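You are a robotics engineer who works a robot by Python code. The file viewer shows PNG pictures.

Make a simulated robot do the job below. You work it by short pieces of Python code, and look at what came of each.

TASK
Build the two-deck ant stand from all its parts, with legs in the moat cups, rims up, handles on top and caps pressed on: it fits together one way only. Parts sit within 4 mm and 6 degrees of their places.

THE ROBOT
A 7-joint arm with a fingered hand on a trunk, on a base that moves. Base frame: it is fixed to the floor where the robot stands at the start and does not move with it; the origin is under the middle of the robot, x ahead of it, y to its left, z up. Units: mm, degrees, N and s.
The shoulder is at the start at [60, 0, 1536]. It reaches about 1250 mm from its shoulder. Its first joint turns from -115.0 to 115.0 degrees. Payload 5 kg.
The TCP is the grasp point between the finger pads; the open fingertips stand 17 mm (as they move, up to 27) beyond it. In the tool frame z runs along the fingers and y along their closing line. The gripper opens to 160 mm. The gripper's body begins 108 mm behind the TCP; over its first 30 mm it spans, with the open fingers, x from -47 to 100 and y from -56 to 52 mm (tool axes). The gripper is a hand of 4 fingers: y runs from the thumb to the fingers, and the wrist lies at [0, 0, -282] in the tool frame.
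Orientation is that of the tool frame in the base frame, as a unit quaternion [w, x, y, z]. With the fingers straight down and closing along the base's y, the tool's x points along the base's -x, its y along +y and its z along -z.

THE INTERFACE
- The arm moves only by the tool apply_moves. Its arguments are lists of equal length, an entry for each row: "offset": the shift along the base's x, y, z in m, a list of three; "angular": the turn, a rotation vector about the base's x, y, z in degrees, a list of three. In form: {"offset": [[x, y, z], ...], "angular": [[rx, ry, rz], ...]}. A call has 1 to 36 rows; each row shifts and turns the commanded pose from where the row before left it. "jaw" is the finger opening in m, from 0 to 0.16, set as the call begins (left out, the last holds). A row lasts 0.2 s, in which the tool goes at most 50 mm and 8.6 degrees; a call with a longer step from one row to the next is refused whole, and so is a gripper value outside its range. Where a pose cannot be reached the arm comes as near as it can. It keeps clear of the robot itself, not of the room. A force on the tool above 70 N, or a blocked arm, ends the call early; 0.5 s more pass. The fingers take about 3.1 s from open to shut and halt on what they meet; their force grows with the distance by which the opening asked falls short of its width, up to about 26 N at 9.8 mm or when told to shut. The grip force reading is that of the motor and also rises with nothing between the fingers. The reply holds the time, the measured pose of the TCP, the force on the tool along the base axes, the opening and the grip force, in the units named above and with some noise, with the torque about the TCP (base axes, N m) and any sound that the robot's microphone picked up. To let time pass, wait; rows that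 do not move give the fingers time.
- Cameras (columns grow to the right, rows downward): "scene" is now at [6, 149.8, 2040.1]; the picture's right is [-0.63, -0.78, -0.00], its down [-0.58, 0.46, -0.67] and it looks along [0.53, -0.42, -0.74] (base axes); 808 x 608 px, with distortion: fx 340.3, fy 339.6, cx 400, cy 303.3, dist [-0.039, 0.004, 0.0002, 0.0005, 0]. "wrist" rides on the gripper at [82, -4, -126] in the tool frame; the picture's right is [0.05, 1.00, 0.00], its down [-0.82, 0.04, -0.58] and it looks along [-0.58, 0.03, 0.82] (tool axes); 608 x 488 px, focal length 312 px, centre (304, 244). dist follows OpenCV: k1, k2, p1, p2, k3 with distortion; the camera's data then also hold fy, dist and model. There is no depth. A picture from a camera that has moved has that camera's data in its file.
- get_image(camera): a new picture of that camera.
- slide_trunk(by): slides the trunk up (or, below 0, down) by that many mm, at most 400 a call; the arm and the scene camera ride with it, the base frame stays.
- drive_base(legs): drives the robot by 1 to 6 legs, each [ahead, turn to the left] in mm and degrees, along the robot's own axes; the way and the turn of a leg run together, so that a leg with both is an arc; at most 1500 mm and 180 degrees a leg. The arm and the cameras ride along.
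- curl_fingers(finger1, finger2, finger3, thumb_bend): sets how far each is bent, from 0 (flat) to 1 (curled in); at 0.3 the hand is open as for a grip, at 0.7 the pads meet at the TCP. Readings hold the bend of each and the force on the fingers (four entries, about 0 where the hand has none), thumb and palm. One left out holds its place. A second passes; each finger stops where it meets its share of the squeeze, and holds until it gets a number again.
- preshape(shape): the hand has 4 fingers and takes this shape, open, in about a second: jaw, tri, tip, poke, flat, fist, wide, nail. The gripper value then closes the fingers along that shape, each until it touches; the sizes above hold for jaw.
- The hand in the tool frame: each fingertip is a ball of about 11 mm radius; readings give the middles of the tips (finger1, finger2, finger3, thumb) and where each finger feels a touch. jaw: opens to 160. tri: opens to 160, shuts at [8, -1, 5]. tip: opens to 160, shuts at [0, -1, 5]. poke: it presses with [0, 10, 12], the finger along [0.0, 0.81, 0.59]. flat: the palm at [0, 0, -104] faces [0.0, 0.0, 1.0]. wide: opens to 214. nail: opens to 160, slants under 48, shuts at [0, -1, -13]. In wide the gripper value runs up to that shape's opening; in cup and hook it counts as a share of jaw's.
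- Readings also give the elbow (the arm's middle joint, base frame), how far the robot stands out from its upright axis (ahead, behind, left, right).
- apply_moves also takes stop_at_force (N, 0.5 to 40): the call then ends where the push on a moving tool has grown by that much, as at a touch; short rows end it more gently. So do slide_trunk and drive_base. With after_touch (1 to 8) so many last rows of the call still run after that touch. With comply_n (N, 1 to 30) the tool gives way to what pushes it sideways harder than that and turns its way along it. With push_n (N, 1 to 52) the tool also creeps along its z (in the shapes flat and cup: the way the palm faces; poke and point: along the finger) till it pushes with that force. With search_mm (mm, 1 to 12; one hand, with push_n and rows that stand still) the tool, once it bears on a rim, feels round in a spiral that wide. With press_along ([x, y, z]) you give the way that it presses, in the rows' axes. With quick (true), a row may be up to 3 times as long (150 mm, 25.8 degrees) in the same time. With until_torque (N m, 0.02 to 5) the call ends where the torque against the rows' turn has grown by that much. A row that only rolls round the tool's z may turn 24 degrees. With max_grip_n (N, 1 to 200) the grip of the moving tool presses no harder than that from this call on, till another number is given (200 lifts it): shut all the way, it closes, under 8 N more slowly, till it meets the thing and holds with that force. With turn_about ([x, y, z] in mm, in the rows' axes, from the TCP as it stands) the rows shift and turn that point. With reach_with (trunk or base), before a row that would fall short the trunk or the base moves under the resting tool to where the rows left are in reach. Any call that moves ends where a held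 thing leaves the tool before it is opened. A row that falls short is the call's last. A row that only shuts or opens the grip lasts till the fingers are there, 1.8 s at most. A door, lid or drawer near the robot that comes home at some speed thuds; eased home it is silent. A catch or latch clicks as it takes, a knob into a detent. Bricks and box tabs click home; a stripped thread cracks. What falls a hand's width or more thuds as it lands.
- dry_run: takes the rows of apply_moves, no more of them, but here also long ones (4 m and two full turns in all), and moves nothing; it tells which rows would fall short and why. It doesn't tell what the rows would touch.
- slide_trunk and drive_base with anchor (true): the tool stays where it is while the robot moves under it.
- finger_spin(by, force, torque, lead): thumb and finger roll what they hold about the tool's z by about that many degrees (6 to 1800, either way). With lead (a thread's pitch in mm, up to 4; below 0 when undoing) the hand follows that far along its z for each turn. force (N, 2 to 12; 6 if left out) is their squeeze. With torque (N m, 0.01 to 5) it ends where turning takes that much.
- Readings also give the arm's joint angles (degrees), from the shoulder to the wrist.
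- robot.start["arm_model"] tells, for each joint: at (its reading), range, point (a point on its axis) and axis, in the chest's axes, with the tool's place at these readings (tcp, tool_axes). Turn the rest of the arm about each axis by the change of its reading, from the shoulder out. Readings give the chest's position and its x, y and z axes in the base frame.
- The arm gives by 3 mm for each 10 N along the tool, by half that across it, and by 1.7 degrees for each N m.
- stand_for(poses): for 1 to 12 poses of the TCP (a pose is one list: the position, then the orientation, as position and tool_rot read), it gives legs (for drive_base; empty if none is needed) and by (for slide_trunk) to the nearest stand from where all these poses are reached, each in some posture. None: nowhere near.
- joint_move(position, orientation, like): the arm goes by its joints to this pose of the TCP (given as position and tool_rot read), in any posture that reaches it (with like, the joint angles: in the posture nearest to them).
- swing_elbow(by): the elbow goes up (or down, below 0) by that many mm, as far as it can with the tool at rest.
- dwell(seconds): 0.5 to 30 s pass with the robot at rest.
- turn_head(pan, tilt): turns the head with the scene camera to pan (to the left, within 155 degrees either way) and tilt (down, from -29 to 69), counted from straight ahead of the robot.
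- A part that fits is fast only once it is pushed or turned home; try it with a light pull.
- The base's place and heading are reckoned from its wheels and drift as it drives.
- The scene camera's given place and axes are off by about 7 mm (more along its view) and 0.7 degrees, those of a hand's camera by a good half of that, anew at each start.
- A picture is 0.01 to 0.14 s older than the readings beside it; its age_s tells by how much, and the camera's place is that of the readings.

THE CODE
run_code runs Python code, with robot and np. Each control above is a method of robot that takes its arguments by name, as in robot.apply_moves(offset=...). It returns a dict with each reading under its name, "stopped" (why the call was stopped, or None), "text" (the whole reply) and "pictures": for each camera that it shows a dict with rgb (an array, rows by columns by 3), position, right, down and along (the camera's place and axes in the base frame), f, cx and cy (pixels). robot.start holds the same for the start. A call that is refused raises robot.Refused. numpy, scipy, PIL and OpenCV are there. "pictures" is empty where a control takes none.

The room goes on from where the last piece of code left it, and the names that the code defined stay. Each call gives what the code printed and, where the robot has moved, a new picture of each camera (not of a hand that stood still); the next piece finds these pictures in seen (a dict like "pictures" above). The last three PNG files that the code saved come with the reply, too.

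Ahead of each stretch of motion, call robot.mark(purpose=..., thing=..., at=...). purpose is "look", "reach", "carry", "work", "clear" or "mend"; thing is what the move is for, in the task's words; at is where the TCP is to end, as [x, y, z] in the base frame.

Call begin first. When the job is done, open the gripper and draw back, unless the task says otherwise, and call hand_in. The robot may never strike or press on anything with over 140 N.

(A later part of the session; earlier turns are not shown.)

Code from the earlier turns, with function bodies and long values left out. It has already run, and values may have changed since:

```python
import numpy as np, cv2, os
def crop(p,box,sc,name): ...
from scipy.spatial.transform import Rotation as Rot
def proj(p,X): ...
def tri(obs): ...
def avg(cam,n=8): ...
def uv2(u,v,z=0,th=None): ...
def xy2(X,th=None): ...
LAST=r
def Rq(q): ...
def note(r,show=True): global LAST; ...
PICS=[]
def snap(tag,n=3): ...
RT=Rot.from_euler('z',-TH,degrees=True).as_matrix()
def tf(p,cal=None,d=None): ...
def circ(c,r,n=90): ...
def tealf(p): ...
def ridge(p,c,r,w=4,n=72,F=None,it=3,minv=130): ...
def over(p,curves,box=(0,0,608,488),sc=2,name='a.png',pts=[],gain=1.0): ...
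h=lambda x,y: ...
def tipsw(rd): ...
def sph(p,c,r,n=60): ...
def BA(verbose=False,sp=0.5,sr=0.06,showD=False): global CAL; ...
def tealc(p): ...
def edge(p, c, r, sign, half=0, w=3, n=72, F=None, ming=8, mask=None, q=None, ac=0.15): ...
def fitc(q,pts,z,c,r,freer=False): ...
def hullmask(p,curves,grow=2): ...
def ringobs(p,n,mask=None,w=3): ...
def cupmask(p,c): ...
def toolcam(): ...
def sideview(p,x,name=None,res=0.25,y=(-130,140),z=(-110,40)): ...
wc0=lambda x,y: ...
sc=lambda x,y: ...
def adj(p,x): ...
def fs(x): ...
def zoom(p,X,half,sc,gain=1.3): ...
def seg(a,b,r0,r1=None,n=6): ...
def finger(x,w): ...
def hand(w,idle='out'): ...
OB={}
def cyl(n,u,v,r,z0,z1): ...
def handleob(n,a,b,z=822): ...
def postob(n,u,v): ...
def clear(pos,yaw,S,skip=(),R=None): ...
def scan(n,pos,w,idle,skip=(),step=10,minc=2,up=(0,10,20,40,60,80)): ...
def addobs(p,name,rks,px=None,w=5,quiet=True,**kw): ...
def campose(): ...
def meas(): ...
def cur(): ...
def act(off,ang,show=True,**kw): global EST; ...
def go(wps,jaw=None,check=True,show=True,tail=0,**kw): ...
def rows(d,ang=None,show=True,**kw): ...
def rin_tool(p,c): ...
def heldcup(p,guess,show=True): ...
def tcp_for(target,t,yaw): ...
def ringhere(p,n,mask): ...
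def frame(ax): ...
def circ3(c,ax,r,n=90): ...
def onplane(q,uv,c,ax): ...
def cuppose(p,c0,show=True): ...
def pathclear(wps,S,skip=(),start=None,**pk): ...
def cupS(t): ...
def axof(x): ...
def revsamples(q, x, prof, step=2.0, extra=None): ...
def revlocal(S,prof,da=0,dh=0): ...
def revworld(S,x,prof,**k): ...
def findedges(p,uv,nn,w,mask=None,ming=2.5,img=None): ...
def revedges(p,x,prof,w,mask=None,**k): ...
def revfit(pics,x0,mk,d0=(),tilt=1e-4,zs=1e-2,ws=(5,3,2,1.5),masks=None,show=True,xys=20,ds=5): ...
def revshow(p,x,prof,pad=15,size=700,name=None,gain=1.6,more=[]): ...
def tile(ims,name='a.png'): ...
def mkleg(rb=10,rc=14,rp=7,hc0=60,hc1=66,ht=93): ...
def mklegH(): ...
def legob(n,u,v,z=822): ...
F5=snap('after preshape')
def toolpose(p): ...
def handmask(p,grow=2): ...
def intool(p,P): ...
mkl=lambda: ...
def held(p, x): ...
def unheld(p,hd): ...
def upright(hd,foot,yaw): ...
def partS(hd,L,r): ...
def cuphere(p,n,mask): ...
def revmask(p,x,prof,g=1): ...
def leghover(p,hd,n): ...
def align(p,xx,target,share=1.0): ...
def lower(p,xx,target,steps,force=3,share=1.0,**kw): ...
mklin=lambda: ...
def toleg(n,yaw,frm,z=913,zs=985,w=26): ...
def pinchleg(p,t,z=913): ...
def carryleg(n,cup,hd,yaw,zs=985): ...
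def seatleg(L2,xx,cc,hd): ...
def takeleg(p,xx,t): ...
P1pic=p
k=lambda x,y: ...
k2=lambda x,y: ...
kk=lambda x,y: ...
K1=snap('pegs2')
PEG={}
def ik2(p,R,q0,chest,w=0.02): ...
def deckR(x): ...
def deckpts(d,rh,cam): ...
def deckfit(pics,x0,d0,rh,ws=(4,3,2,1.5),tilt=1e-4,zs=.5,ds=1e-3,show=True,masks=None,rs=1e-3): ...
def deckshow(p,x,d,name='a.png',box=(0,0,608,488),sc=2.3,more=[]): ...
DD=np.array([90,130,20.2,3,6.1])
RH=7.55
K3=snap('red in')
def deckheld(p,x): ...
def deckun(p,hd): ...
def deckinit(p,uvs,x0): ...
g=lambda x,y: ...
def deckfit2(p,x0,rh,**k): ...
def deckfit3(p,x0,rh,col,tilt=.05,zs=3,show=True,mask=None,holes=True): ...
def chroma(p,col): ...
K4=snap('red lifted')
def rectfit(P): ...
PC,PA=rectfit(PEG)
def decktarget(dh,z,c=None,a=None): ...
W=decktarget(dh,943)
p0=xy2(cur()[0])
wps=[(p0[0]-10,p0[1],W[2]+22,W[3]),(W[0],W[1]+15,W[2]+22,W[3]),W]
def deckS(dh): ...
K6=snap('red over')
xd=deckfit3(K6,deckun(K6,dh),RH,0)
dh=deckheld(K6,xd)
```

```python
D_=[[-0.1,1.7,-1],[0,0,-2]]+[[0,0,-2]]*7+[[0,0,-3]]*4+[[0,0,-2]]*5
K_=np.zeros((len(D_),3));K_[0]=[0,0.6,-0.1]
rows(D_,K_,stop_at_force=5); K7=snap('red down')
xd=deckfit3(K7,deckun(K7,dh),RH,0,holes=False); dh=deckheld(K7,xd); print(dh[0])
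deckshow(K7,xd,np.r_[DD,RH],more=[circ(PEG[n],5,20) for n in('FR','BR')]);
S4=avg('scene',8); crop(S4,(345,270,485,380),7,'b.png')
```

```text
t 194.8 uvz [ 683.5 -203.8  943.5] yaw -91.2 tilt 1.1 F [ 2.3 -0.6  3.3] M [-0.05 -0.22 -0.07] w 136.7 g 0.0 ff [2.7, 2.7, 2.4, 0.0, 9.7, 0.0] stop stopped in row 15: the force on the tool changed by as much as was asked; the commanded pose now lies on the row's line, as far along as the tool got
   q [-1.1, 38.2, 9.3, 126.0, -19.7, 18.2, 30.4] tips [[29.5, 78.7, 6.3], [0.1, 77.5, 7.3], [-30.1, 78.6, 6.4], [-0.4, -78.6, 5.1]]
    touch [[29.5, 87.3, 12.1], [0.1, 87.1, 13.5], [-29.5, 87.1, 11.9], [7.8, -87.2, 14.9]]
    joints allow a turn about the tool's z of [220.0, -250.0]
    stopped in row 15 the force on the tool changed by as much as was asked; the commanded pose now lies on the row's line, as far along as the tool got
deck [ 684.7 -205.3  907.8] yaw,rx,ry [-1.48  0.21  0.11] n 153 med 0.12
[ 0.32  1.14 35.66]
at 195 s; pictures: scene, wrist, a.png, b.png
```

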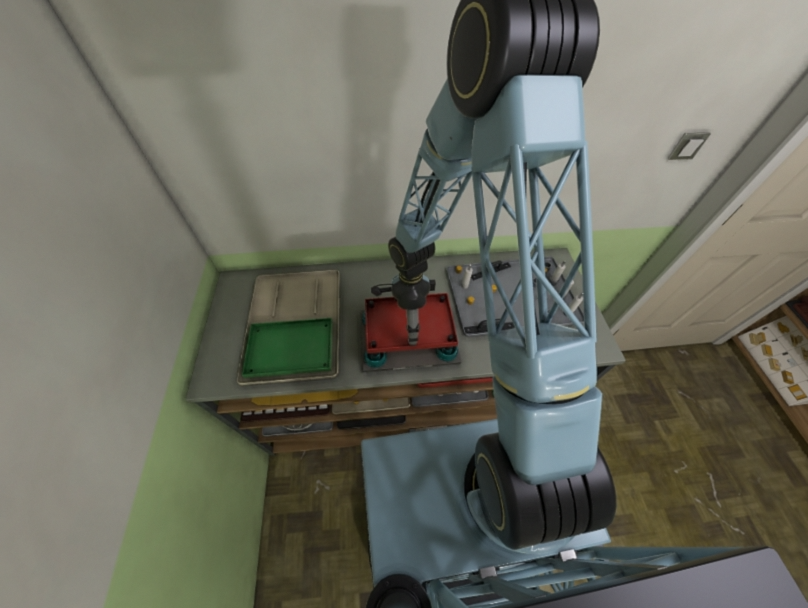

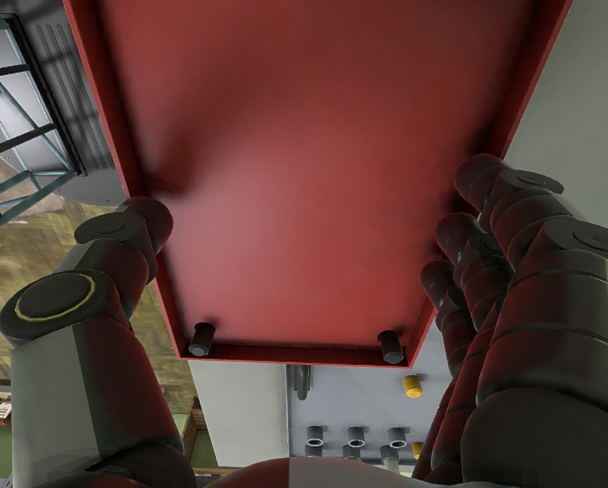

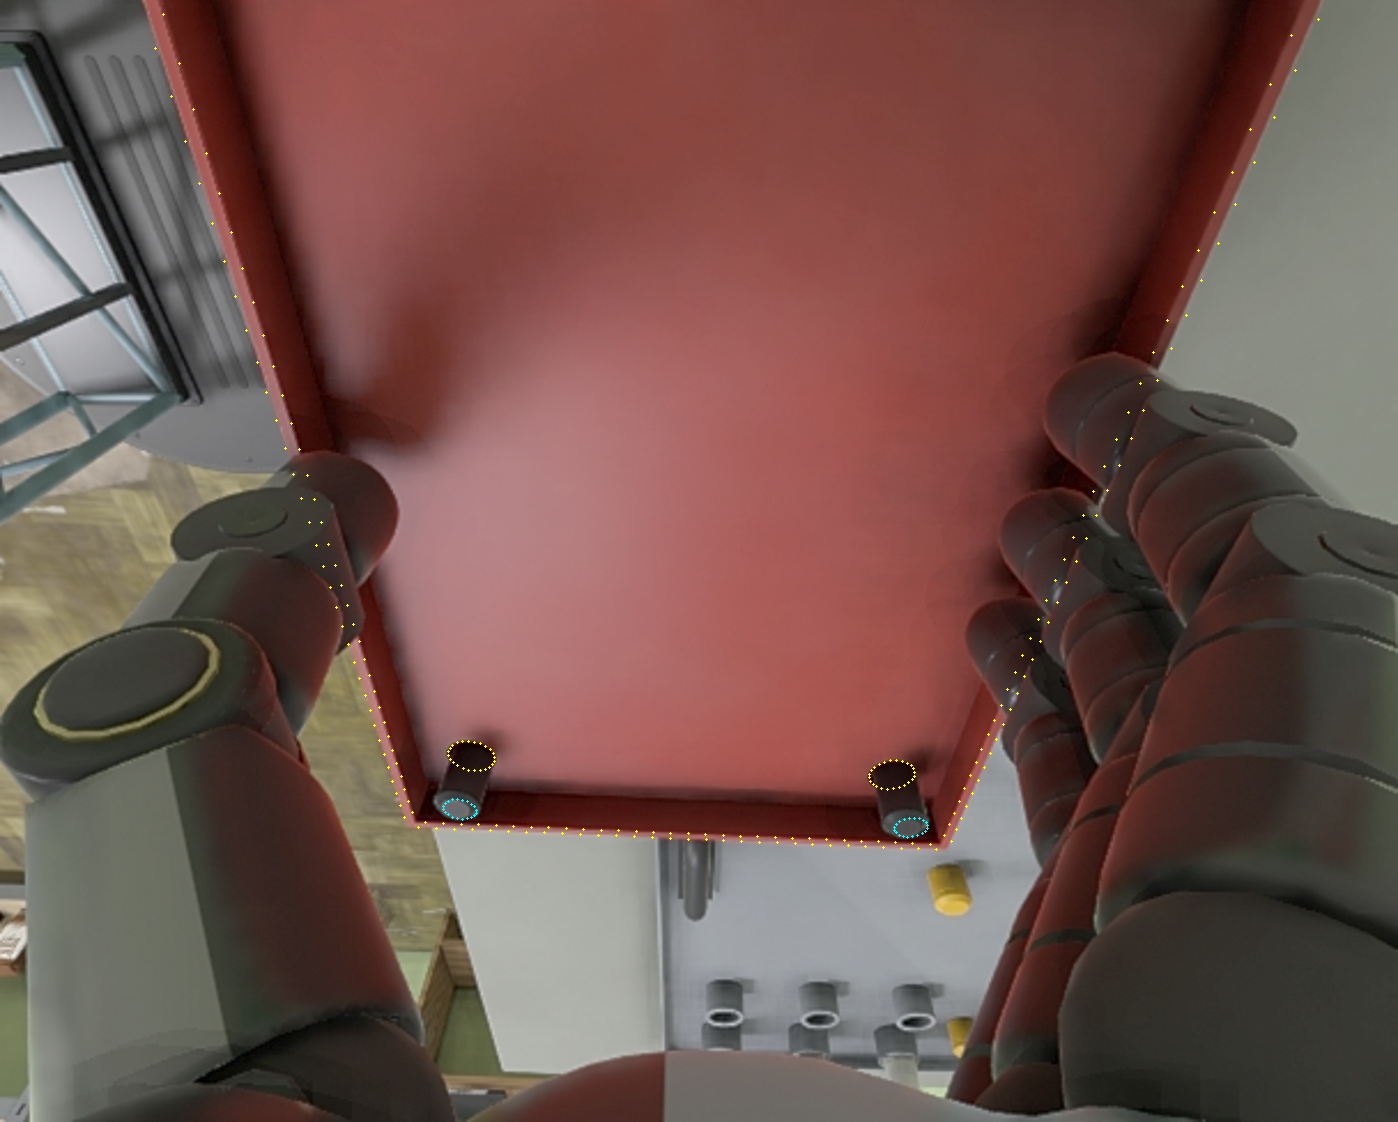

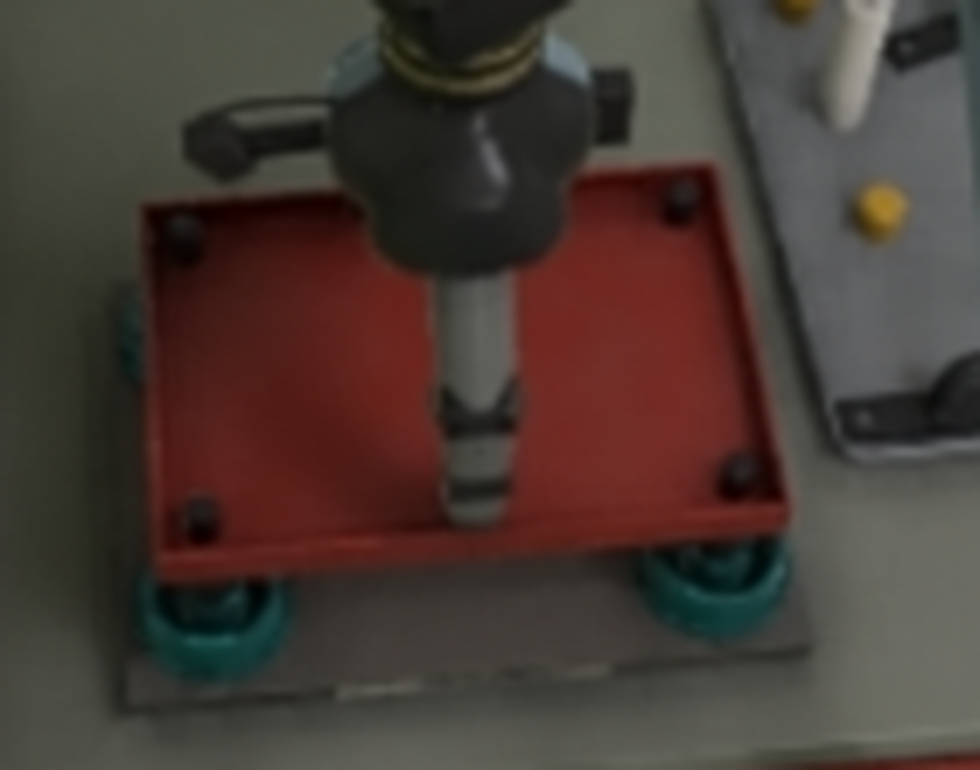

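```python
byt=lambda t,i=0:[p for p in PICS if p['tag']==t][i]
def mkpost(rb=11,rp=4,h1=89,ht=116): return [(rb,0,h1,'stb'),(rp,h1,ht-2.5,'sb'),(rp-1.8,ht-2.5,ht,'t')]
pp=[F5,byt('cBR leg hover'),byt('cFL leg hover'),byt('leg hover4'),byt('legBR free'),K1]
def quick(p,X,n=50,sc=5): return zoom(p,X,n,sc)
X,e=tri([(tf(F5),(437,354)),(tf(byt('cBR leg hover')),(312,379)),(tf(byt('leg hover3')),(402,419))]); print(X,e)
xp0,dp=revfit(pp[:2]+pp[3:5],[X[0],X[1],822],mkpost,(11,4,89,X[2]-822),masks=[handmask(p) for p in pp[:2]+pp[3:5]],ws=(4,3,2,1.5),zs=1.5)
tile([revshow(p,xp0,mkpost(*dp),size=600) for p in pp[:2]+pp[3:5]])
tile([over(byt('leg2 at'),[],box=(270,245,390,415),sc=5,name=None),over(P1pic,[],box=(280,245,430,445),sc=4.2,name=None)],'b.png')
```

```text
[ 876.53 -434.45  934.87] [1.8, 1.1, 1.7]
fit [ 875.7 -434.8  818. ] tilt [-0. -0.] dims [ 12.26   3.91  90.77 116.49] n [208, 208, 132, 206] med 0.29
at 195 s; pictures: a.png, b.png
```

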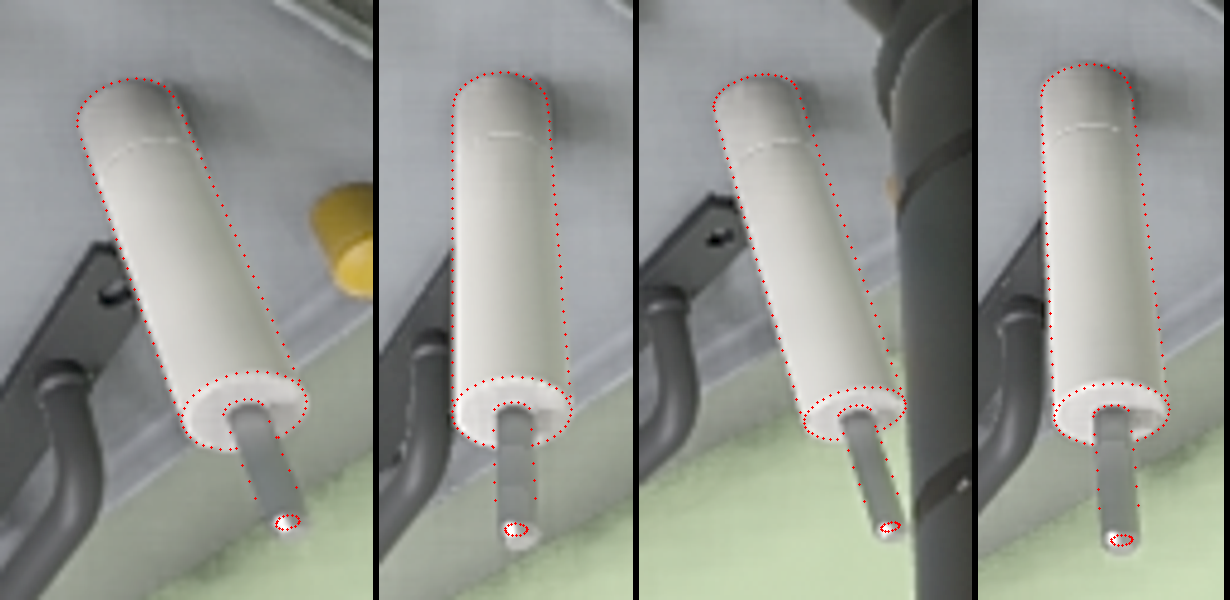

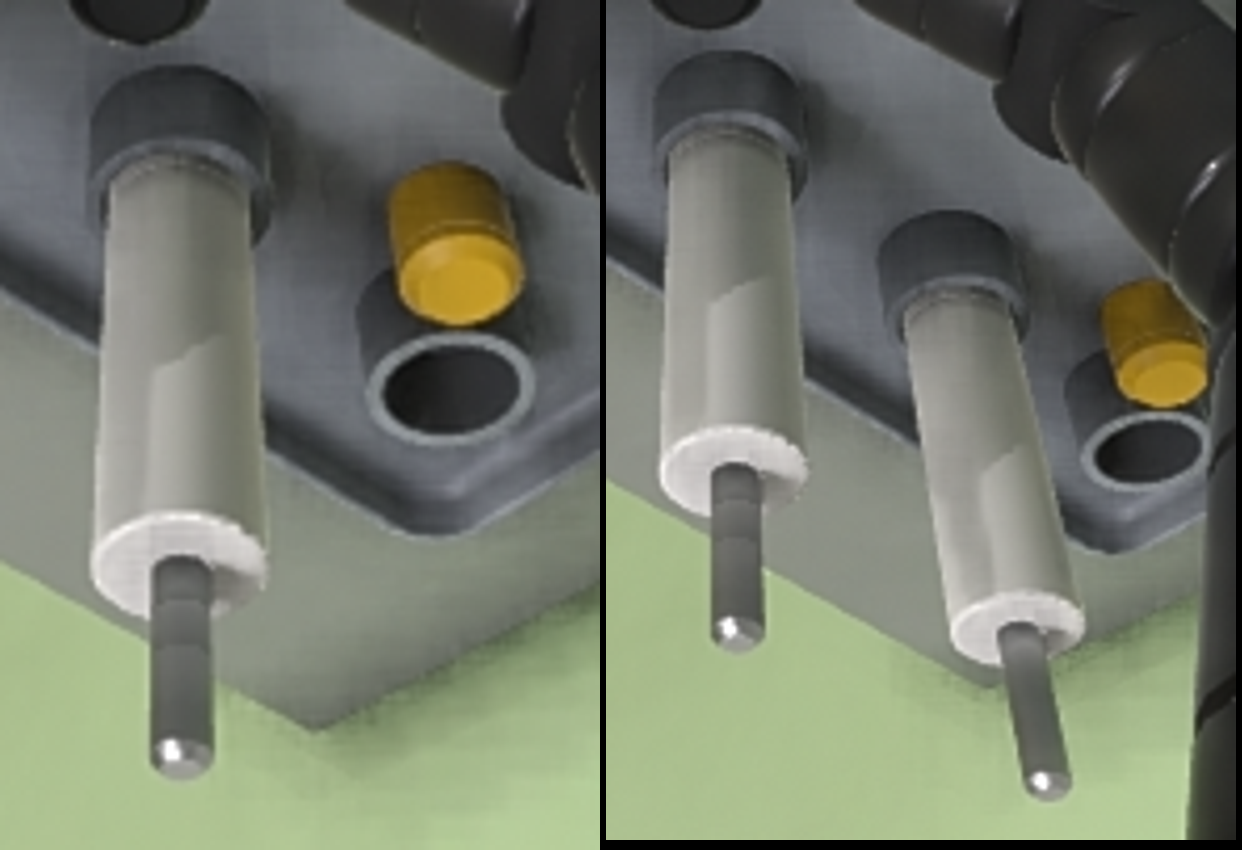

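```python
PD=(12,4,90,118); mkp=lambda:mkpost(*PD)
def mkpH(): return [(12,24,90,'st')]+mkp()[1:]
POST={}
pics=pp[:2]+pp[3:5]
x_,d_=revfit(pics,[872,-431,822],mkpost,PD,masks=[handmask(p) for p in pics],ws=(3,2,1.5),zs=.01); POST['post0']=x_
ims=[revshow(pics[1],x_,mkp(),size=400)]
for n,pics,x0 in[('post1',[byt('leg2 at'),P1pic,byt('leg3 at')],(713,-757)),('post2',[P1pic,byt('leg3 at'),F5],(783,-757)),('post3',[P1pic,byt('leg2 at'),F5],(852.5,-757))]:
    x_,_=revfit(pics,[*x0,822],mkpH,masks=[handmask(p) for p in pics],ws=(6,4,3,2,1.5),zs=.1); POST[n]=x_; ims.append(revshow(pics[0],x_,mkpH(),size=400))
tile(ims)
def postob(n,u,v,z=822): OB.pop(n,None); cyl(n,u,v,12,z,z+90);cyl(n,u,v,4,z+90,z+118)
for n,x_ in POST.items(): postob(n,*x_[:2])
def deckob(n,c,a,z):
    OB.pop(n,None); R=np.array([[np.cos(a),-np.sin(a)],[np.sin(a),np.cos(a)]])
    for i in np.linspace(-1,1,33):
        for P in((87*i,127),(87*i,-127),(87,127*i),(-87,127*i)): cyl(n,*(c+R@P),4,z,z+20)
    for i in np.linspace(-60,60,5):
        for j in np.linspace(-100,100,7): cyl(n,*(c+R@(i,j)),28,z,z+6)
deckob('red',PC,PA,907.7)
for n,x_ in POST.items(): scan(n,[*x_[:2],890],40,'both',minc=7)
```

```text
fit [ 873.9 -433.4  822. ] tilt [0. 0.] dims [ 12.31   3.91  88.27 115.44] n [202, 207, 128, 206] med 0.31
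fit [ 714.8 -759.6  821.1] tilt [ 0. -0.] dims [] n [141, 88, 21] med 0.24
fit [ 783.3 -758.6  823.1] tilt [0. 0.] dims [] n [154, 77, 137] med 0.31
fit [ 854.3 -759.4  821.6] tilt [-0.  0.] dims [] n [155, 149, 127] med 0.35
post0 both () [(-270, 38.0, 'cap2'), (-260, 34.5, 'cap2'), (-250, 33.6, 'cap2'), (-240, 35.7, 'cap2'), (-230, 33.2, 'cap1'), (-220, 31.5, 'cap1'), (-210, 31.5, 'cap1'), (-200, 35.2, 'cap1'), (-190, 22.4, 'h2'), (-180, 9.1, 'h2'), (-160, 8.2, 'h2'), (-150, 15.2, 'h2'), (-120, 13.4, 'h2'), (-110, 26.2, 'h2'), (-100, 34.8, 'cap3'), (-90, 36.5, 'tray'), (-80, 36.5, 'tray'), (-70, 35.1, 'cap3'), (-60, 35.3, 'cap3'), (-50, 36.5, 'tray'), (-40, 37.0, 'tray'), (-30, 38.6, 'tray'), (-20, 38.0, 'tray'), (-10, 37.7, 'tray'), (0, 37.6, 'tray'), (10, 37.1, 'red'), (20, 18.0, 'red'), (40, 9.7, 'red'), (50, 13.5, 'red'), (70, 14.4, 'red'), (80, 34.0, 'red')]
post1 both () [(-240, 9.9, 'post2'), (-230, 18.3, 'post2'), (-220, 26.5, 'post2'), (-210, 33.6, 'holdP0'), (-200, 33.9, 'holdP0'), (-190, 34.1, 'holdP0'), (-180, 34.1, 'holdP0'), (-170, 33.9, 'holdP0'), (-160, 33.6, 'holdP0'), (-150, 30.3, 'post2'), (-140, 21.1, 'post2'), (-130, 11.4, 'post2'), (-50, 9.9, 'post2'), (-40, 19.6, 'post2'), (-30, 28.7, 'post2'), (-20, 31.5, 'holdL1'), (-10, 32.8, 'holdL1'), (0, 32.9, 'holdP0'), (10, 32.7, 'holdP0'), (20, 32.5, 'holdP0'), (30, 32.4, 'holdP0'), (40, 27.8, 'post2'), (50, 19.7, 'post2'), (60, 11.2, 'post2')]
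post2 both () [(-230, 9.9, 'post1'), (-220, 19.6, 'post1'), (-210, 28.7, 'post1'), (-200, 33.6, 'holdP1'), (-190, 33.8, 'holdP1'), (-180, 34.0, 'holdP1'), (-170, 34.2, 'holdP1'), (-160, 34.0, 'holdP1'), (-150, 29.6, 'post3'), (-140, 20.0, 'post3'), (-130, 9.9, 'post3'), (-50, 11.0, 'post3'), (-40, 21.4, 'post3'), (-30, 30.8, 'post3'), (-20, 31.5, 'holdL2'), (-10, 33.2, 'holdP1'), (0, 33.1, 'holdP1'), (10, 32.9, 'holdP1'), (20, 31.5, 'holdL0'), (30, 30.3, 'post1'), (40, 21.1, 'post1'), (50, 11.4, 'post1')]
post3 both () [(-230, 11.0, 'post2'), (-220, 21.4, 'post2'), (-210, 30.8, 'post2'), (-200, 33.8, 'holdP2'), (-190, 34.1, 'holdP2'), (-180, 34.1, 'holdP2'), (-170, 33.9, 'holdP2'), (-160, 33.7, 'holdP2'), (-150, 33.6, 'holdP2'), (-140, 28.5, 'post2'), (-130, 20.1, 'post2'), (-120, 11.7, 'post2'), (-60, 12.7, 'post2'), (-50, 21.2, 'post2'), (-40, 29.5, 'post2'), (-30, 31.5, 'holdL3'), (-20, 31.5, 'holdL3'), (-10, 32.9, 'holdL3'), (0, 32.9, 'holdP2'), (10, 32.7, 'holdP2'), (20, 31.5, 'holdL1'), (30, 29.6, 'post2'), (40, 20.0, 'post2'), (50, 9.9, 'post2')]
at 195 s; pictures: a.png
```

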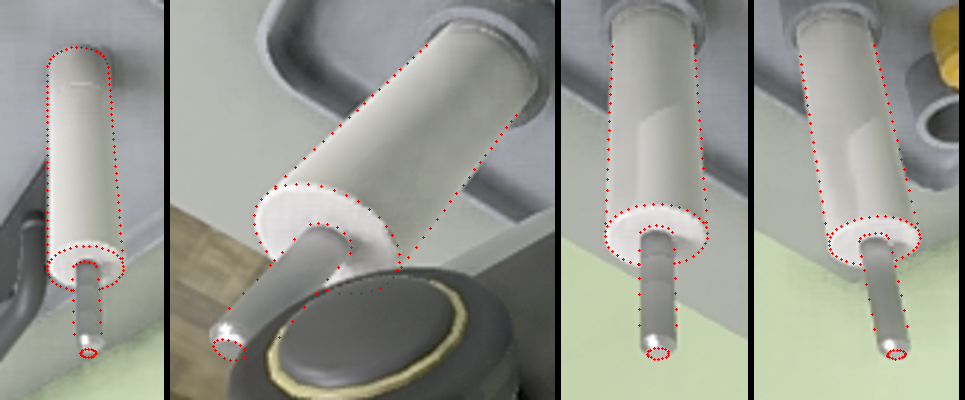

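```python
robot.mark(purpose='clear',thing='the red lower deck',at=uv2(690,-215,1000).tolist())
rows([[0,0,0]],jaw=116,show=False)
x=POST['post0']
go([(684,-204,990,-91),(760,-290,1030,-65)],blend=25,acc=14,show=False); Q0=snap('red left')
note(robot.preshape(shape='tip'),False); Q1=snap('red left2')
wps=[(x[0]-8,x[1]+8,1010,-40),(x[0],x[1],965,-35),(x[0],x[1],890,-35)]
assert min(pathclear(wps,hand(w,'out'),blend=20,vmax=25,acc=10) for w in(42,100,160))>3
robot.mark(purpose='reach',thing='post 1',at=uv2(x[0],x[1],890).tolist())
go(wps,jaw=42,blend=20,vmax=25,acc=10); Q2=snap('post0 at')
xx,d_=revfit([Q2,pp[0],pp[1]],x[:3],mkpost,PD,masks=[handmask(p) for p in(Q2,pp[0],pp[1])],ws=(5,3,2,1.5),zs=.3)
xx,_=revfit([Q2],xx,mkp,masks=[handmask(Q2)],ws=(4,3,2,1.5),zs=.3); t=intool(Q2,xx[:3]+[0,0,63]); print('in tool',t)
revshow(Q2,xx,mkp(),pad=50,name='a.png');
```

```text
rows 14 clearance (8.5, 'post0', [874.0, -433.0, 918.0])
rows 14 clearance (36.5, 'tray', [874.0, -433.0, 890.0])
rows 14 clearance (34.9, 'cap1', [874.0, -433.0, 890.0])
t 201.8 uvz [ 872.6 -432.1  890.2] yaw -34.9 tilt 0.1 F [-0.2 -0.4  0. ] M [0.01 0.   0.  ] w 42.2 g 0.2 ff [0.0, 0.0, 0.0, 0.1, 0.1, 0.0] stop None
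   q [30.0, 56.9, 23.8, 95.6, -35.5, 35.4, -39.4] tips [[29.6, 124.6, -15.1], [0.3, 30.7, 5.1], [-29.8, 122.9, -12.8], [-0.3, -34.3, 4.1]]
    joints allow a turn about the tool's z of [280.0, -150.0]
   meas-cmd [-0.8  0.4  0.3] [0.13 0.13 0.06]
fit [ 872.1 -432.6  822. ] tilt [-0. -0.] dims [ 12.08   3.97  89.7  117.26] n [202, 200, 205] med 0.28
fit [ 871.8 -432.5  821.5] tilt [-0. -0.] dims [] n [203] med 0.16
in tool [2.31 0.   5.92]
at 202 s; pictures: scene, wrist, a.png
```

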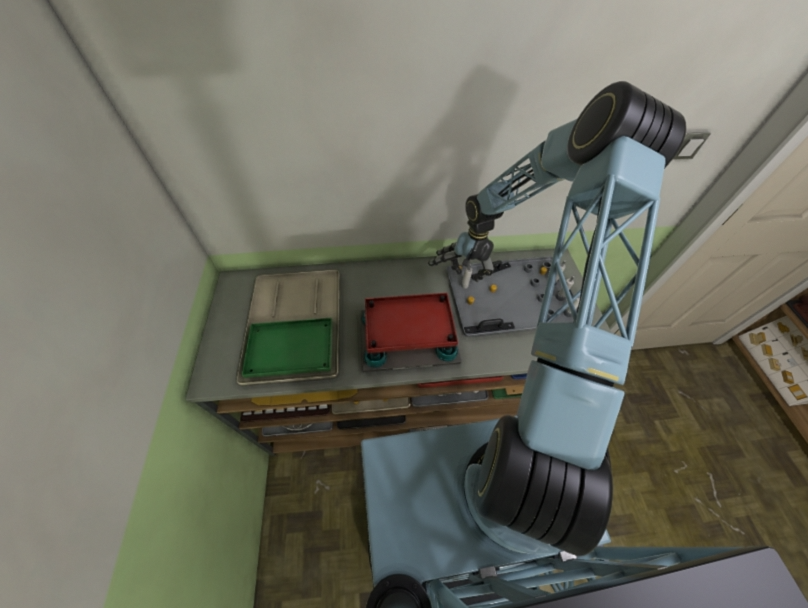

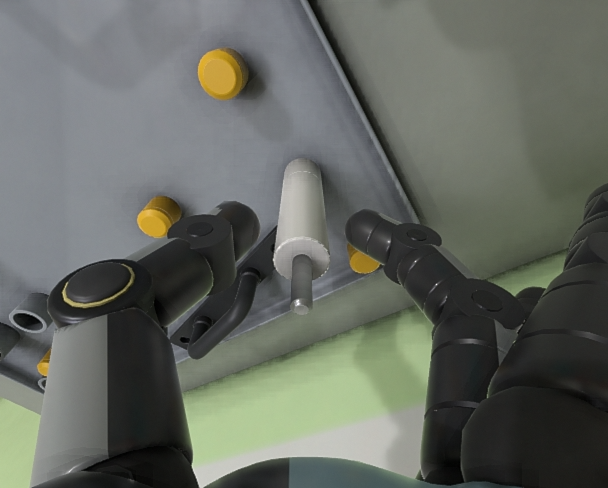

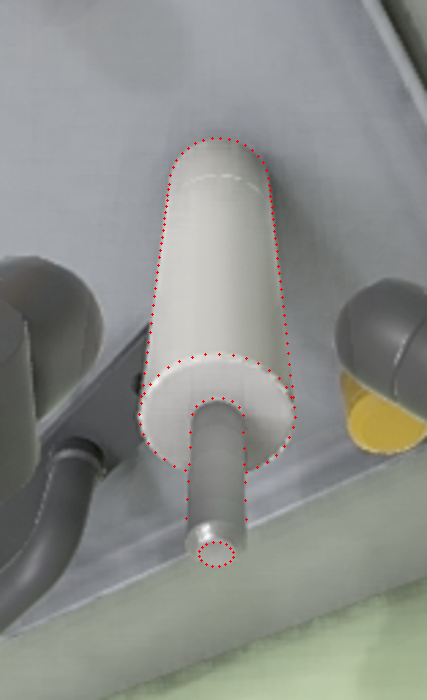

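```python
def takepost(p,xx,t,mk):
    X,R=toolpose(p); d=R@np.array([t[0],t[1]+0.6,0]); d[2]=0
    rows([d,[0,0,0]],jaw=31,show=False)
    rows([[0,0,0]]*6,jaw=0,max_grip_n=14); L1=snap('post held'); assert LAST['finger forces'][1]>5
    xx,_=revfit([L1],xx,mk,masks=[handmask(L1)],ws=(4,3,2,1.5),zs=.7,tilt=.03); hd=held(L1,xx); print(hd[0],hd[0]+63*hd[1]); assert abs(hd[0][:2]).max()<7
    return hd
def mkpeg(): return [(6.65,0,18.3,'stb'),(4.7,18.3,20.3,'t')]
def posthover(p,hd,n):
    hm=handmask(p); xx,_=revfit([p],unheld(p,hd),mkp,masks=[hm],ws=(6,4,3,2,1.5),zs=.7,tilt=.1); hd=held(p,xx); print('foot in tool',hd[0],'grip',hd[0]+63*hd[1])
    m=hm|revmask(p,xx,mkp(),2)
    xd_=deckfit3(p,np.r_[PC,907.7,PA,0,0],RH,0,tilt=.002,zs=.5,mask=m,holes=False)
    hl=xd_[:3]+deckR(xd_)@np.array([{'F':-70,'B':70}[n[0]],{'L':110,'R':-110}[n[1]],6.1])
    pg,_=revfit([p],[hl[0],hl[1],hl[2]],mkpeg,masks=[m],ws=(3,2,1.5),zs=.2,xys=2); print('hole',hl,'peg',pg[:3],'map',PEG[n],'corr',(pg[:3]-xx[:3]).round(2))
    q=tf(p); revshow(p,xx,mkp(),pad=40,name='a.png',more=[revworld(revsamples(q,pg,mkpeg()),pg,mkpeg())],size=900); return xx,hd,pg,hl
def carrypost(n,peg,hd,yaw,zs=1045):
    OB.pop(n,None); p0=xy2(cur()[0]); W=upright(hd,[*PEG[peg][:2],960],yaw); d=np.array([W[0]-p0[0],W[1]-p0[1]]); d/=np.linalg.norm(d)
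    wps=[(p0[0],p0[1],zs-20,cur()[1]),(p0[0]+d[0]*60,p0[1]+d[1]*60,zs,cur()[1]),(W[0]-d[0]*20,W[1]-d[1]*20,zs,W[3]),W]
    assert pathclear(wps,np.vstack([hand(24,'both'),partS(hd,117,12.5)]),blend=25,skip=['holdP%d'%i for i in range(4)],acc=12)>4
    robot.mark(purpose='carry',thing='post',at=uv2(W[0],W[1],W[2]-46).tolist())
    go(wps,blend=25,acc=12); p=snap(peg+' post hover'); return (p,*posthover(p,hd,peg))
hd=takepost(Q2,xx,t,mkp)
L2,xx,hd,pg,hl=carrypost('post0','BL',hd,-35)
```

```text
t 205.0 uvz [ 871.  -431.2  890.1] yaw -34.9 tilt 0.2 F [0.3 0.1 0.3] M [0.   0.   0.02] w 19.8 g 13.5 ff [0.1, 12.3, 0.0, 0.0, 12.4, 0.0] stop None
   q [29.9, 56.7, 23.7, 96.0, -35.5, 35.2, -39.2] tips [[30.3, 99.5, 2.1], [0.2, 18.2, 6.1], [-30.0, 95.2, 4.6], [-0.4, -23.0, 3.8]]
    mean force [0.05, -0.33, 0.0]
    touch [None, [0.0, 10.7, 5.8], None, [0.4, -12.3, 3.8]]
    joints allow a turn about the tool's z of [280.0, -150.0]
   meas-cmd [-0.3 -0.4  0.2] [0.03 0.03 0.01]
fit [ 870.7 -433.8  823.1] tilt [0.2 1. ] dims [] n [167] med 0.15
[-0.1  -1.36 68.2 ] [ 0.48 -0.31  5.22]
rows 14 clearance (24.0, 'legBL', [760.0, -96.0, 1028.0])
t 208.3 uvz [ 758.6  -95.8 1029.3] yaw -35.2 tilt 0.8 F [-0.3 -0.6 -0.1] M [-0.01 -0.    0.01] w 19.8 g 13.9 ff [0.0, 12.1, 0.0, 0.0, 12.1, 0.0] stop None
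   q [6.1, 38.3, 29.7, 112.8, -30.0, 36.1, -10.1] tips [[30.3, 96.0, 4.1], [0.2, 18.2, 6.1], [-30.2, 95.4, 4.9], [-0.4, -23.0, 3.8]]
    touch [None, [0.5, 11.3, 6.5], None, [-0.2, -13.1, 3.8]]
    joints allow a turn about the tool's z of [260.0, -190.0]
   meas-cmd [-0.5  0.2  1.1] [-0.28 -0.07 -0.22]
fit [759.5 -96.3 960.7] tilt [0.3 0.2] dims [] n [171] med 0.19
foot in tool [-0.07 -1.47 68.65] grip [ 0.12 -0.2   5.66]
deck [ 686.3 -201.8  908.5] yaw,rx,ry [-1.45 -0.55  0.01] n 81 med 0.18
fit [757.9 -93.7 913.6] tilt [-0.  0.] dims [] n [47] med 0.36
hole [759.03 -93.55 913.56] peg [757.88 -93.69 913.56] map [759.31 -96.01 934.04] corr [ -1.62   2.57 -47.18]
at 208 s; pictures: scene, wrist, a.png
```

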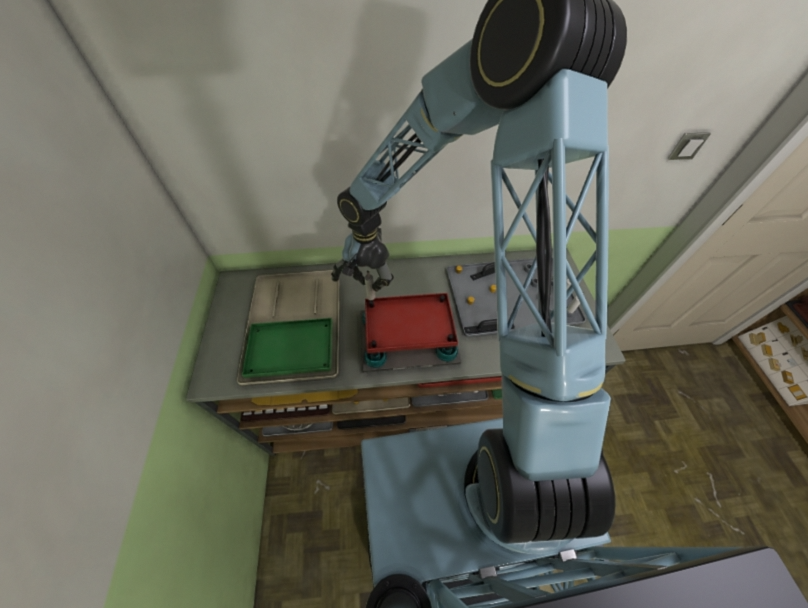

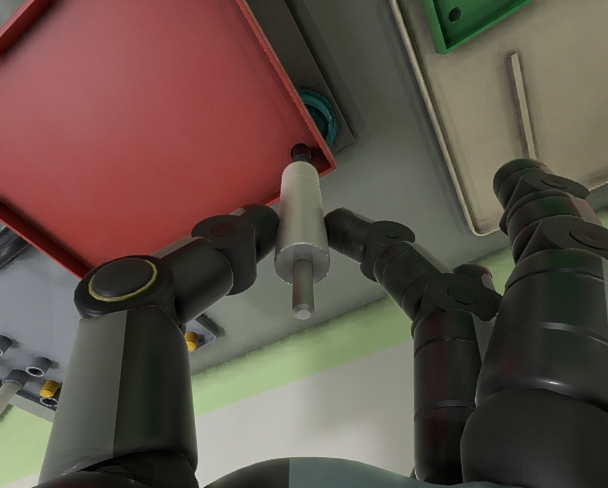

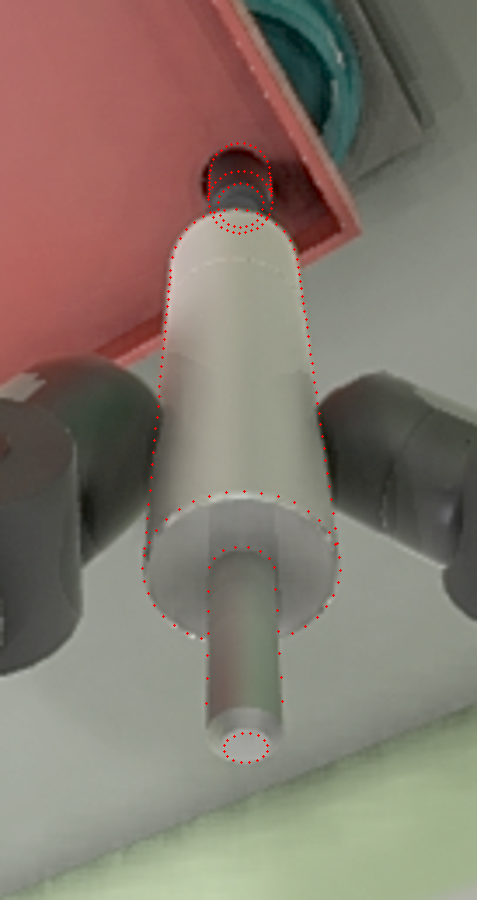

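```python
hm=handmask(L2)|revmask(L2,xx,mkp(),2)
cc=cuphere(L2,'cBL',hm|hullmask(L2,[deckpts(DD,RH,None)[0]@deckR(np.r_[0,0,0,PA,0,0]).T+[*PC,907.7],deckpts(DD,RH,None)[0]@deckR(np.r_[0,0,0,PA,0,0]).T+[*PC,887.7]]))
def pegcurves(c): return [circ([*c[:2],913.8],7.5,40),circ([*c[:2],932],6.7,30),circ([*c[:2],934],4.7,24)]
box=(283,135,343,185)
tile([over(L2,[],box=box,sc=12,name=None,gain=1.8),over(L2,pegcurves(PEG['BL']),box=box,sc=12,name=None,gain=1.8)])
deckshow(L2,np.r_[PC,907.7,PA,0,0],np.r_[DD,RH],name='b.png',box=(0,0,380,300),sc=3.5);
```

```text
cup cBL [759.77 -94.82 863.44] map [759.6 -95.6 863.4] [14] 0.52
at 208 s; pictures: a.png, b.png
```

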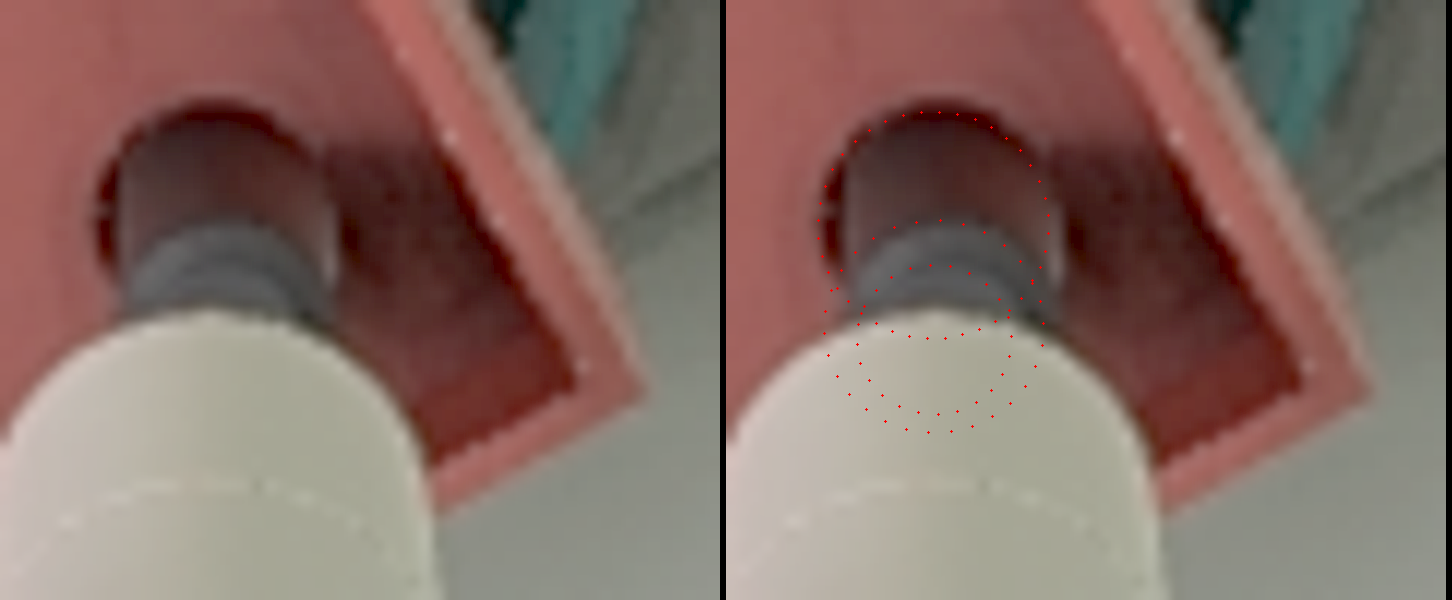

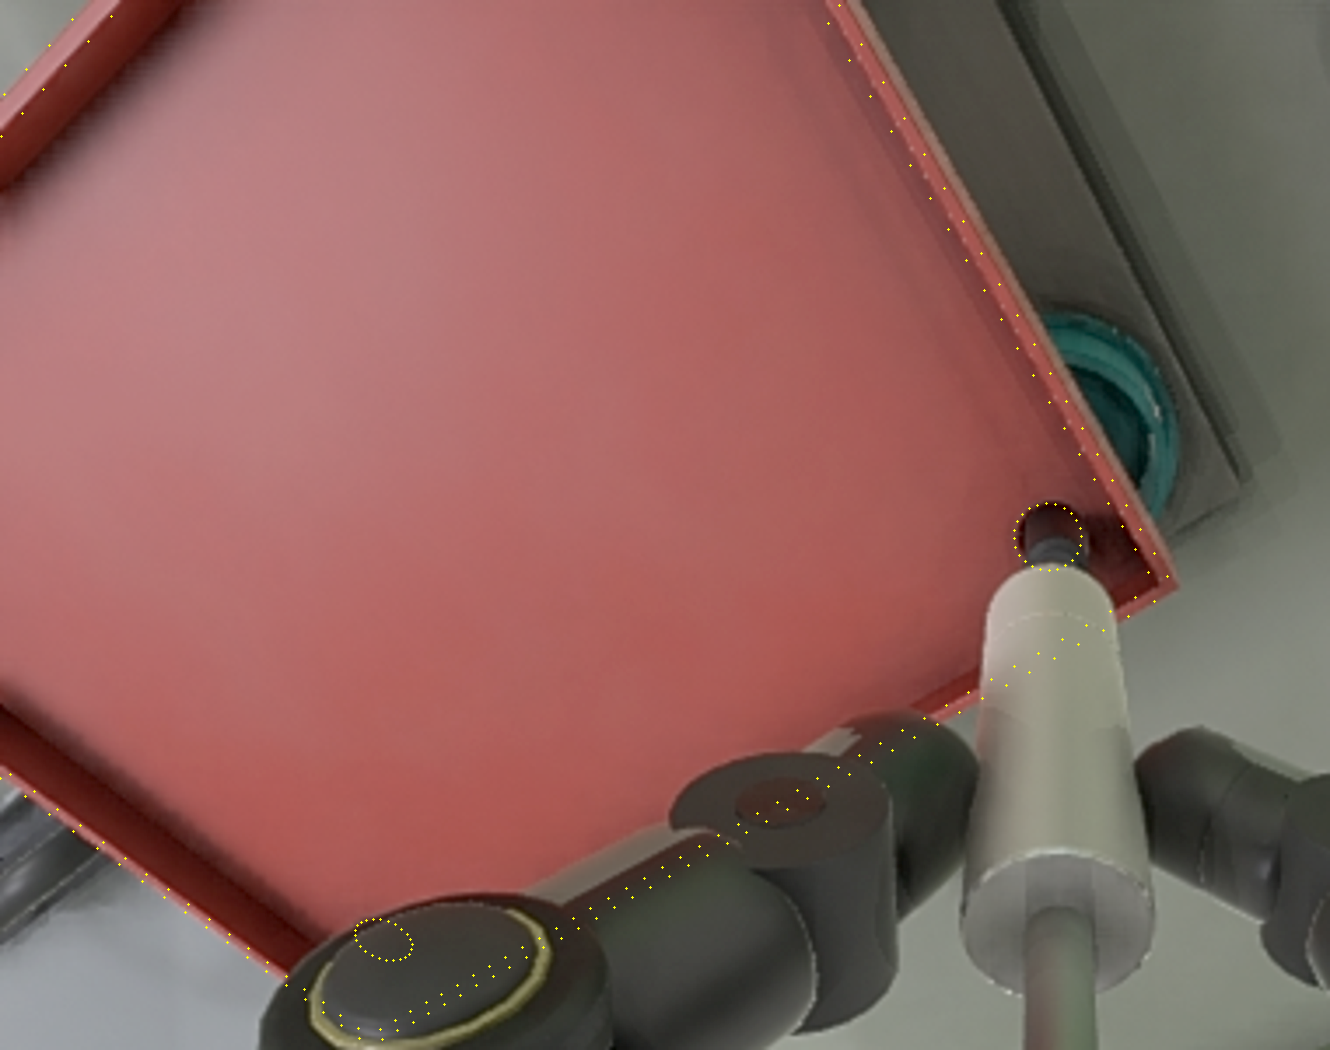

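```python
def mkpeg(): return [(6.9,4,18.3,'st'),(4.9,18.3,20.3,'t')]
def pegfit(p,n,m):
    pg,_=revfit([p],[*PEG[n][:2],913.8],mkpeg,masks=[m],ws=(2.5,2,1.5,1.2),zs=.1,xys=3); return pg
def posthover(p,hd,n):
    hm=handmask(p); xx,_=revfit([p],unheld(p,hd),mkp,masks=[hm],ws=(6,4,3,2,1.5),zs=.7,tilt=.1); hd=held(p,xx); print('foot in tool',hd[0],'grip',hd[0]+63*hd[1])
    pg=pegfit(p,n,hm|revmask(p,xx,mkp(),1)); print('peg',pg[:3],'map',PEG[n],'corr',(pg[:3]-xx[:3]).round(2))
    q=tf(p); c=proj(q,pg[:3]+[0,0,15])[0].astype(int); Pp=revworld(revsamples(q,pg,mkpeg()),pg,mkpeg())
    tile([revshow(p,xx,mkp(),pad=40,size=600),over(p,[Pp],box=(c[0]-25,c[1]-25,c[0]+25,c[1]+25),sc=12,name=None,gain=1.8)]); return xx,hd,pg,None
xx,hd,pg,_=posthover(L2,hd,'BL')
def seatpost(L2,xx,pg,hd):
    gap=xx[2]-934; lower(L2,xx,pg,[gap/3,gap/3,gap/3-3,2,2,2,3,4,4,3,2,2,2,2,2],force=3.5); p=snap('post down')
    x2,_=revfit([p],unheld(p,hd),mkp,masks=[handmask(p)],ws=(4,3,2,1.5),zs=.7,tilt=.03); revshow(p,x2,mkp(),pad=45,name='b.png'); return x2
assert np.linalg.norm(pg[:2]-[760.1,-94.9])<1.2
x2=seatpost(L2,xx,pg,hd)
```

```text
fit [759.5 -96.3 960.7] tilt [0.3 0.2] dims [] n [171] med 0.19
foot in tool [-0.08 -1.47 68.69] grip [ 0.1  -0.2   5.71]
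fit [760.3 -95.2 913.8] tilt [-0. -0.] dims [] n [28] med 0.09
peg [760.35 -95.19 913.8 ] map [759.31 -96.01 934.04] corr [  0.83   1.09 -46.9 ]
align [0.42 0.81 0.  ] [ 0.23 -0.34  0.  ]
t 211.7 uvz [760.4 -94.8 981.1] yaw -35.2 tilt 1.5 F [-0.7 -0.4  0.2] M [0.01 0.01 0.01] w 19.7 g 14.1 ff [0.0, 12.7, 0.0, 0.0, 13.2, 0.0] stop stopped in row 13: the force on the tool changed by as much as was asked; the commanded pose now lies on the row's line, as far along as the tool got
   q [4.0, 42.4, 26.8, 112.9, -33.5, 31.3, -7.4] tips [[30.3, 96.0, 4.1], [0.2, 18.2, 6.1], [-30.2, 95.4, 4.9], [-0.1, -23.6, 3.3]]
    touch [None, [0.0, 10.1, 6.5], None, [0.1, -13.1, 3.7]]
    joints allow a turn about the tool's z of [260.0, -190.0]
    stopped in row 13 the force on the tool changed by as much as was asked; the commanded pose now lies on the row's line, as far along as the tool got
fit [759.6 -94.6 914.1] tilt [0.5 0.1] dims [] n [172] med 0.21
at 212 s; pictures: scene, wrist, a.png, b.png
```

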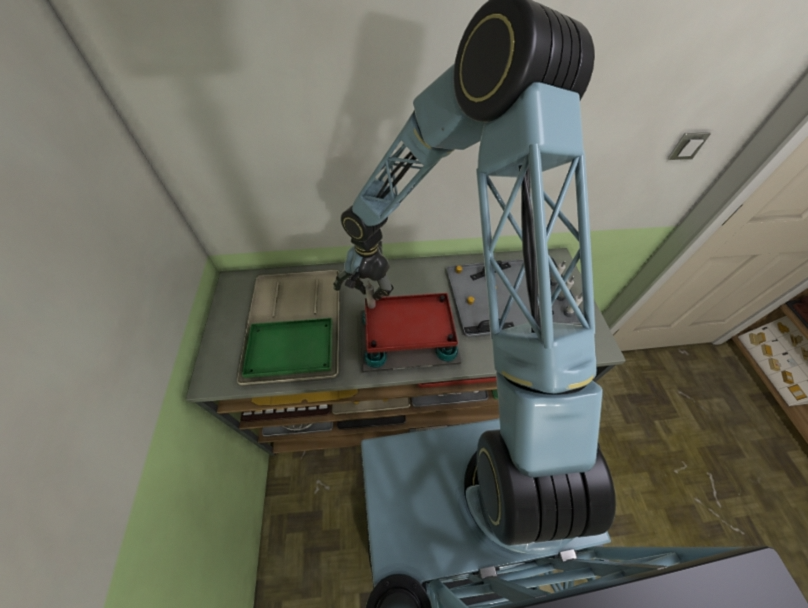

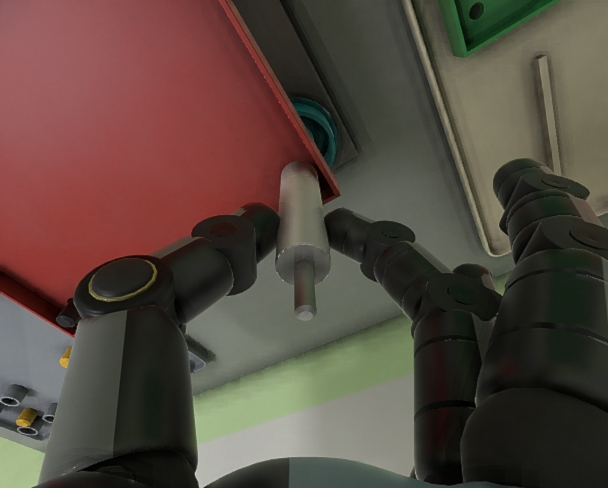

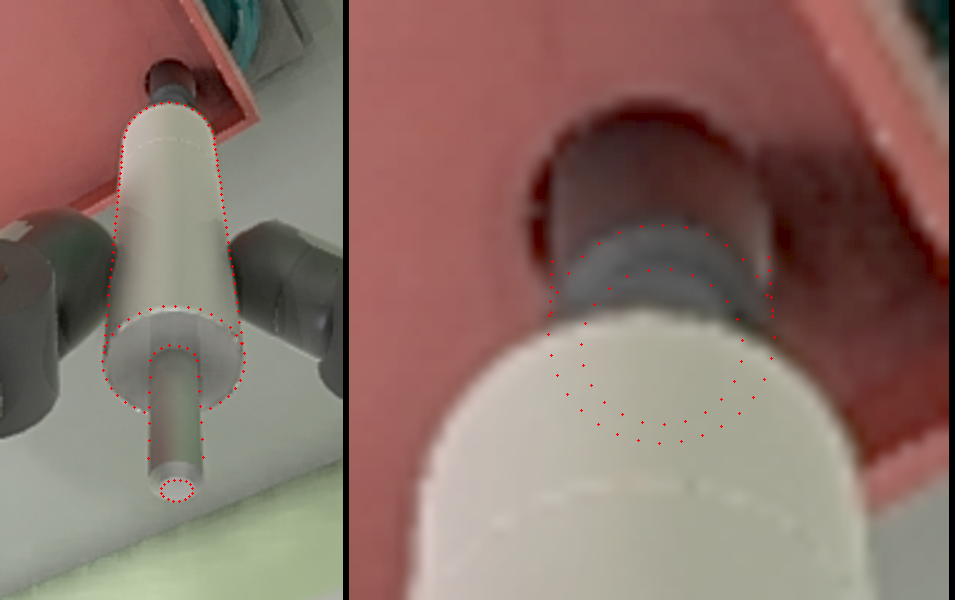

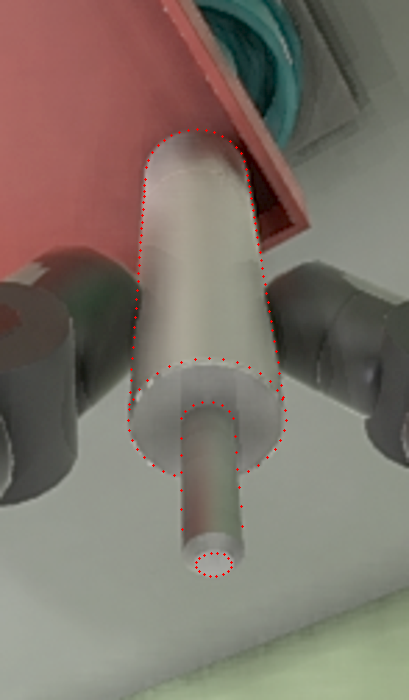

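```python
def topost(n,frm,yaw=-35,z=890,w=40):
    x=POST[n]; p0=xy2(cur()[0]); d=np.array([x[0]-p0[0],x[1]-p0[1]]); d/=np.linalg.norm(d)
    wps=[(p0[0],p0[1],1075,cur()[1]),(p0[0]+d[0]*90,p0[1]+d[1]*90,1080,cur()[1]),(x[0]-d[0]*30,x[1]-d[1]*30,1005,yaw),(x[0],x[1],975,yaw),(x[0],x[1],z,yaw)]
    assert pathclear(wps,hand(w,'both'),blend=20,acc=12)>3
    robot.mark(purpose='reach',thing='the next post',at=uv2(x[0],x[1],z).tolist())
    go(wps,blend=20,acc=12); p=snap(n+' at')
    xx,_=revfit([p],[x[0],x[1],822],mkpH,masks=[handmask(p)],ws=(7,4,3,2,1.5),zs=.3); t=intool(p,xx[:3]+[0,0,63]); print('post in tool',t)
    revshow(p,xx,mkpH(),pad=50,name='a.png'); return p,xx,t
def leavepost(n,x2):
    postob(n,*(x2[:3]+60*axof(x2))[:2],914)
    robot.mark(purpose='clear',thing='post',at=uv2(x2[0],x2[1],1070).tolist())
    rows([[0,0,0]],jaw=40,show=False); return snap(n+' free')
leavepost('postBL',x2)
p,xx,t=topost('post3','postBL')
```

```text
rows 23 clearance (7.5, 'post3', [854.0, -759.0, 919.0])
t 218.6 uvz [ 854.2 -759.9  888.1] yaw -34.7 tilt 0.1 F [-0.1  0.4  0.3] M [-0.    0.03 -0.05] w 39.8 g 0.0 ff [0.0, 0.0, 0.1, 0.1, 0.0, 0.0] stop None
   q [51.4, 66.1, 26.1, 73.8, -33.0, 47.6, -69.9] tips [[29.7, 125.5, -14.8], [0.0, 30.6, 5.9], [-30.2, 125.0, -14.8], [0.0, -32.7, 3.6]]
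    joints allow a turn about the tool's z of [290.0, -120.0]
   meas-cmd [ 0.3 -1.5 -1.6] [0.03 0.09 0.27]
fit [ 853.2 -757.6  821.1] tilt [0. 0.] dims [] n [149] med 0.14
post in tool [3.86 2.45 4.67]
at 219 s; pictures: scene, wrist, a.png
```

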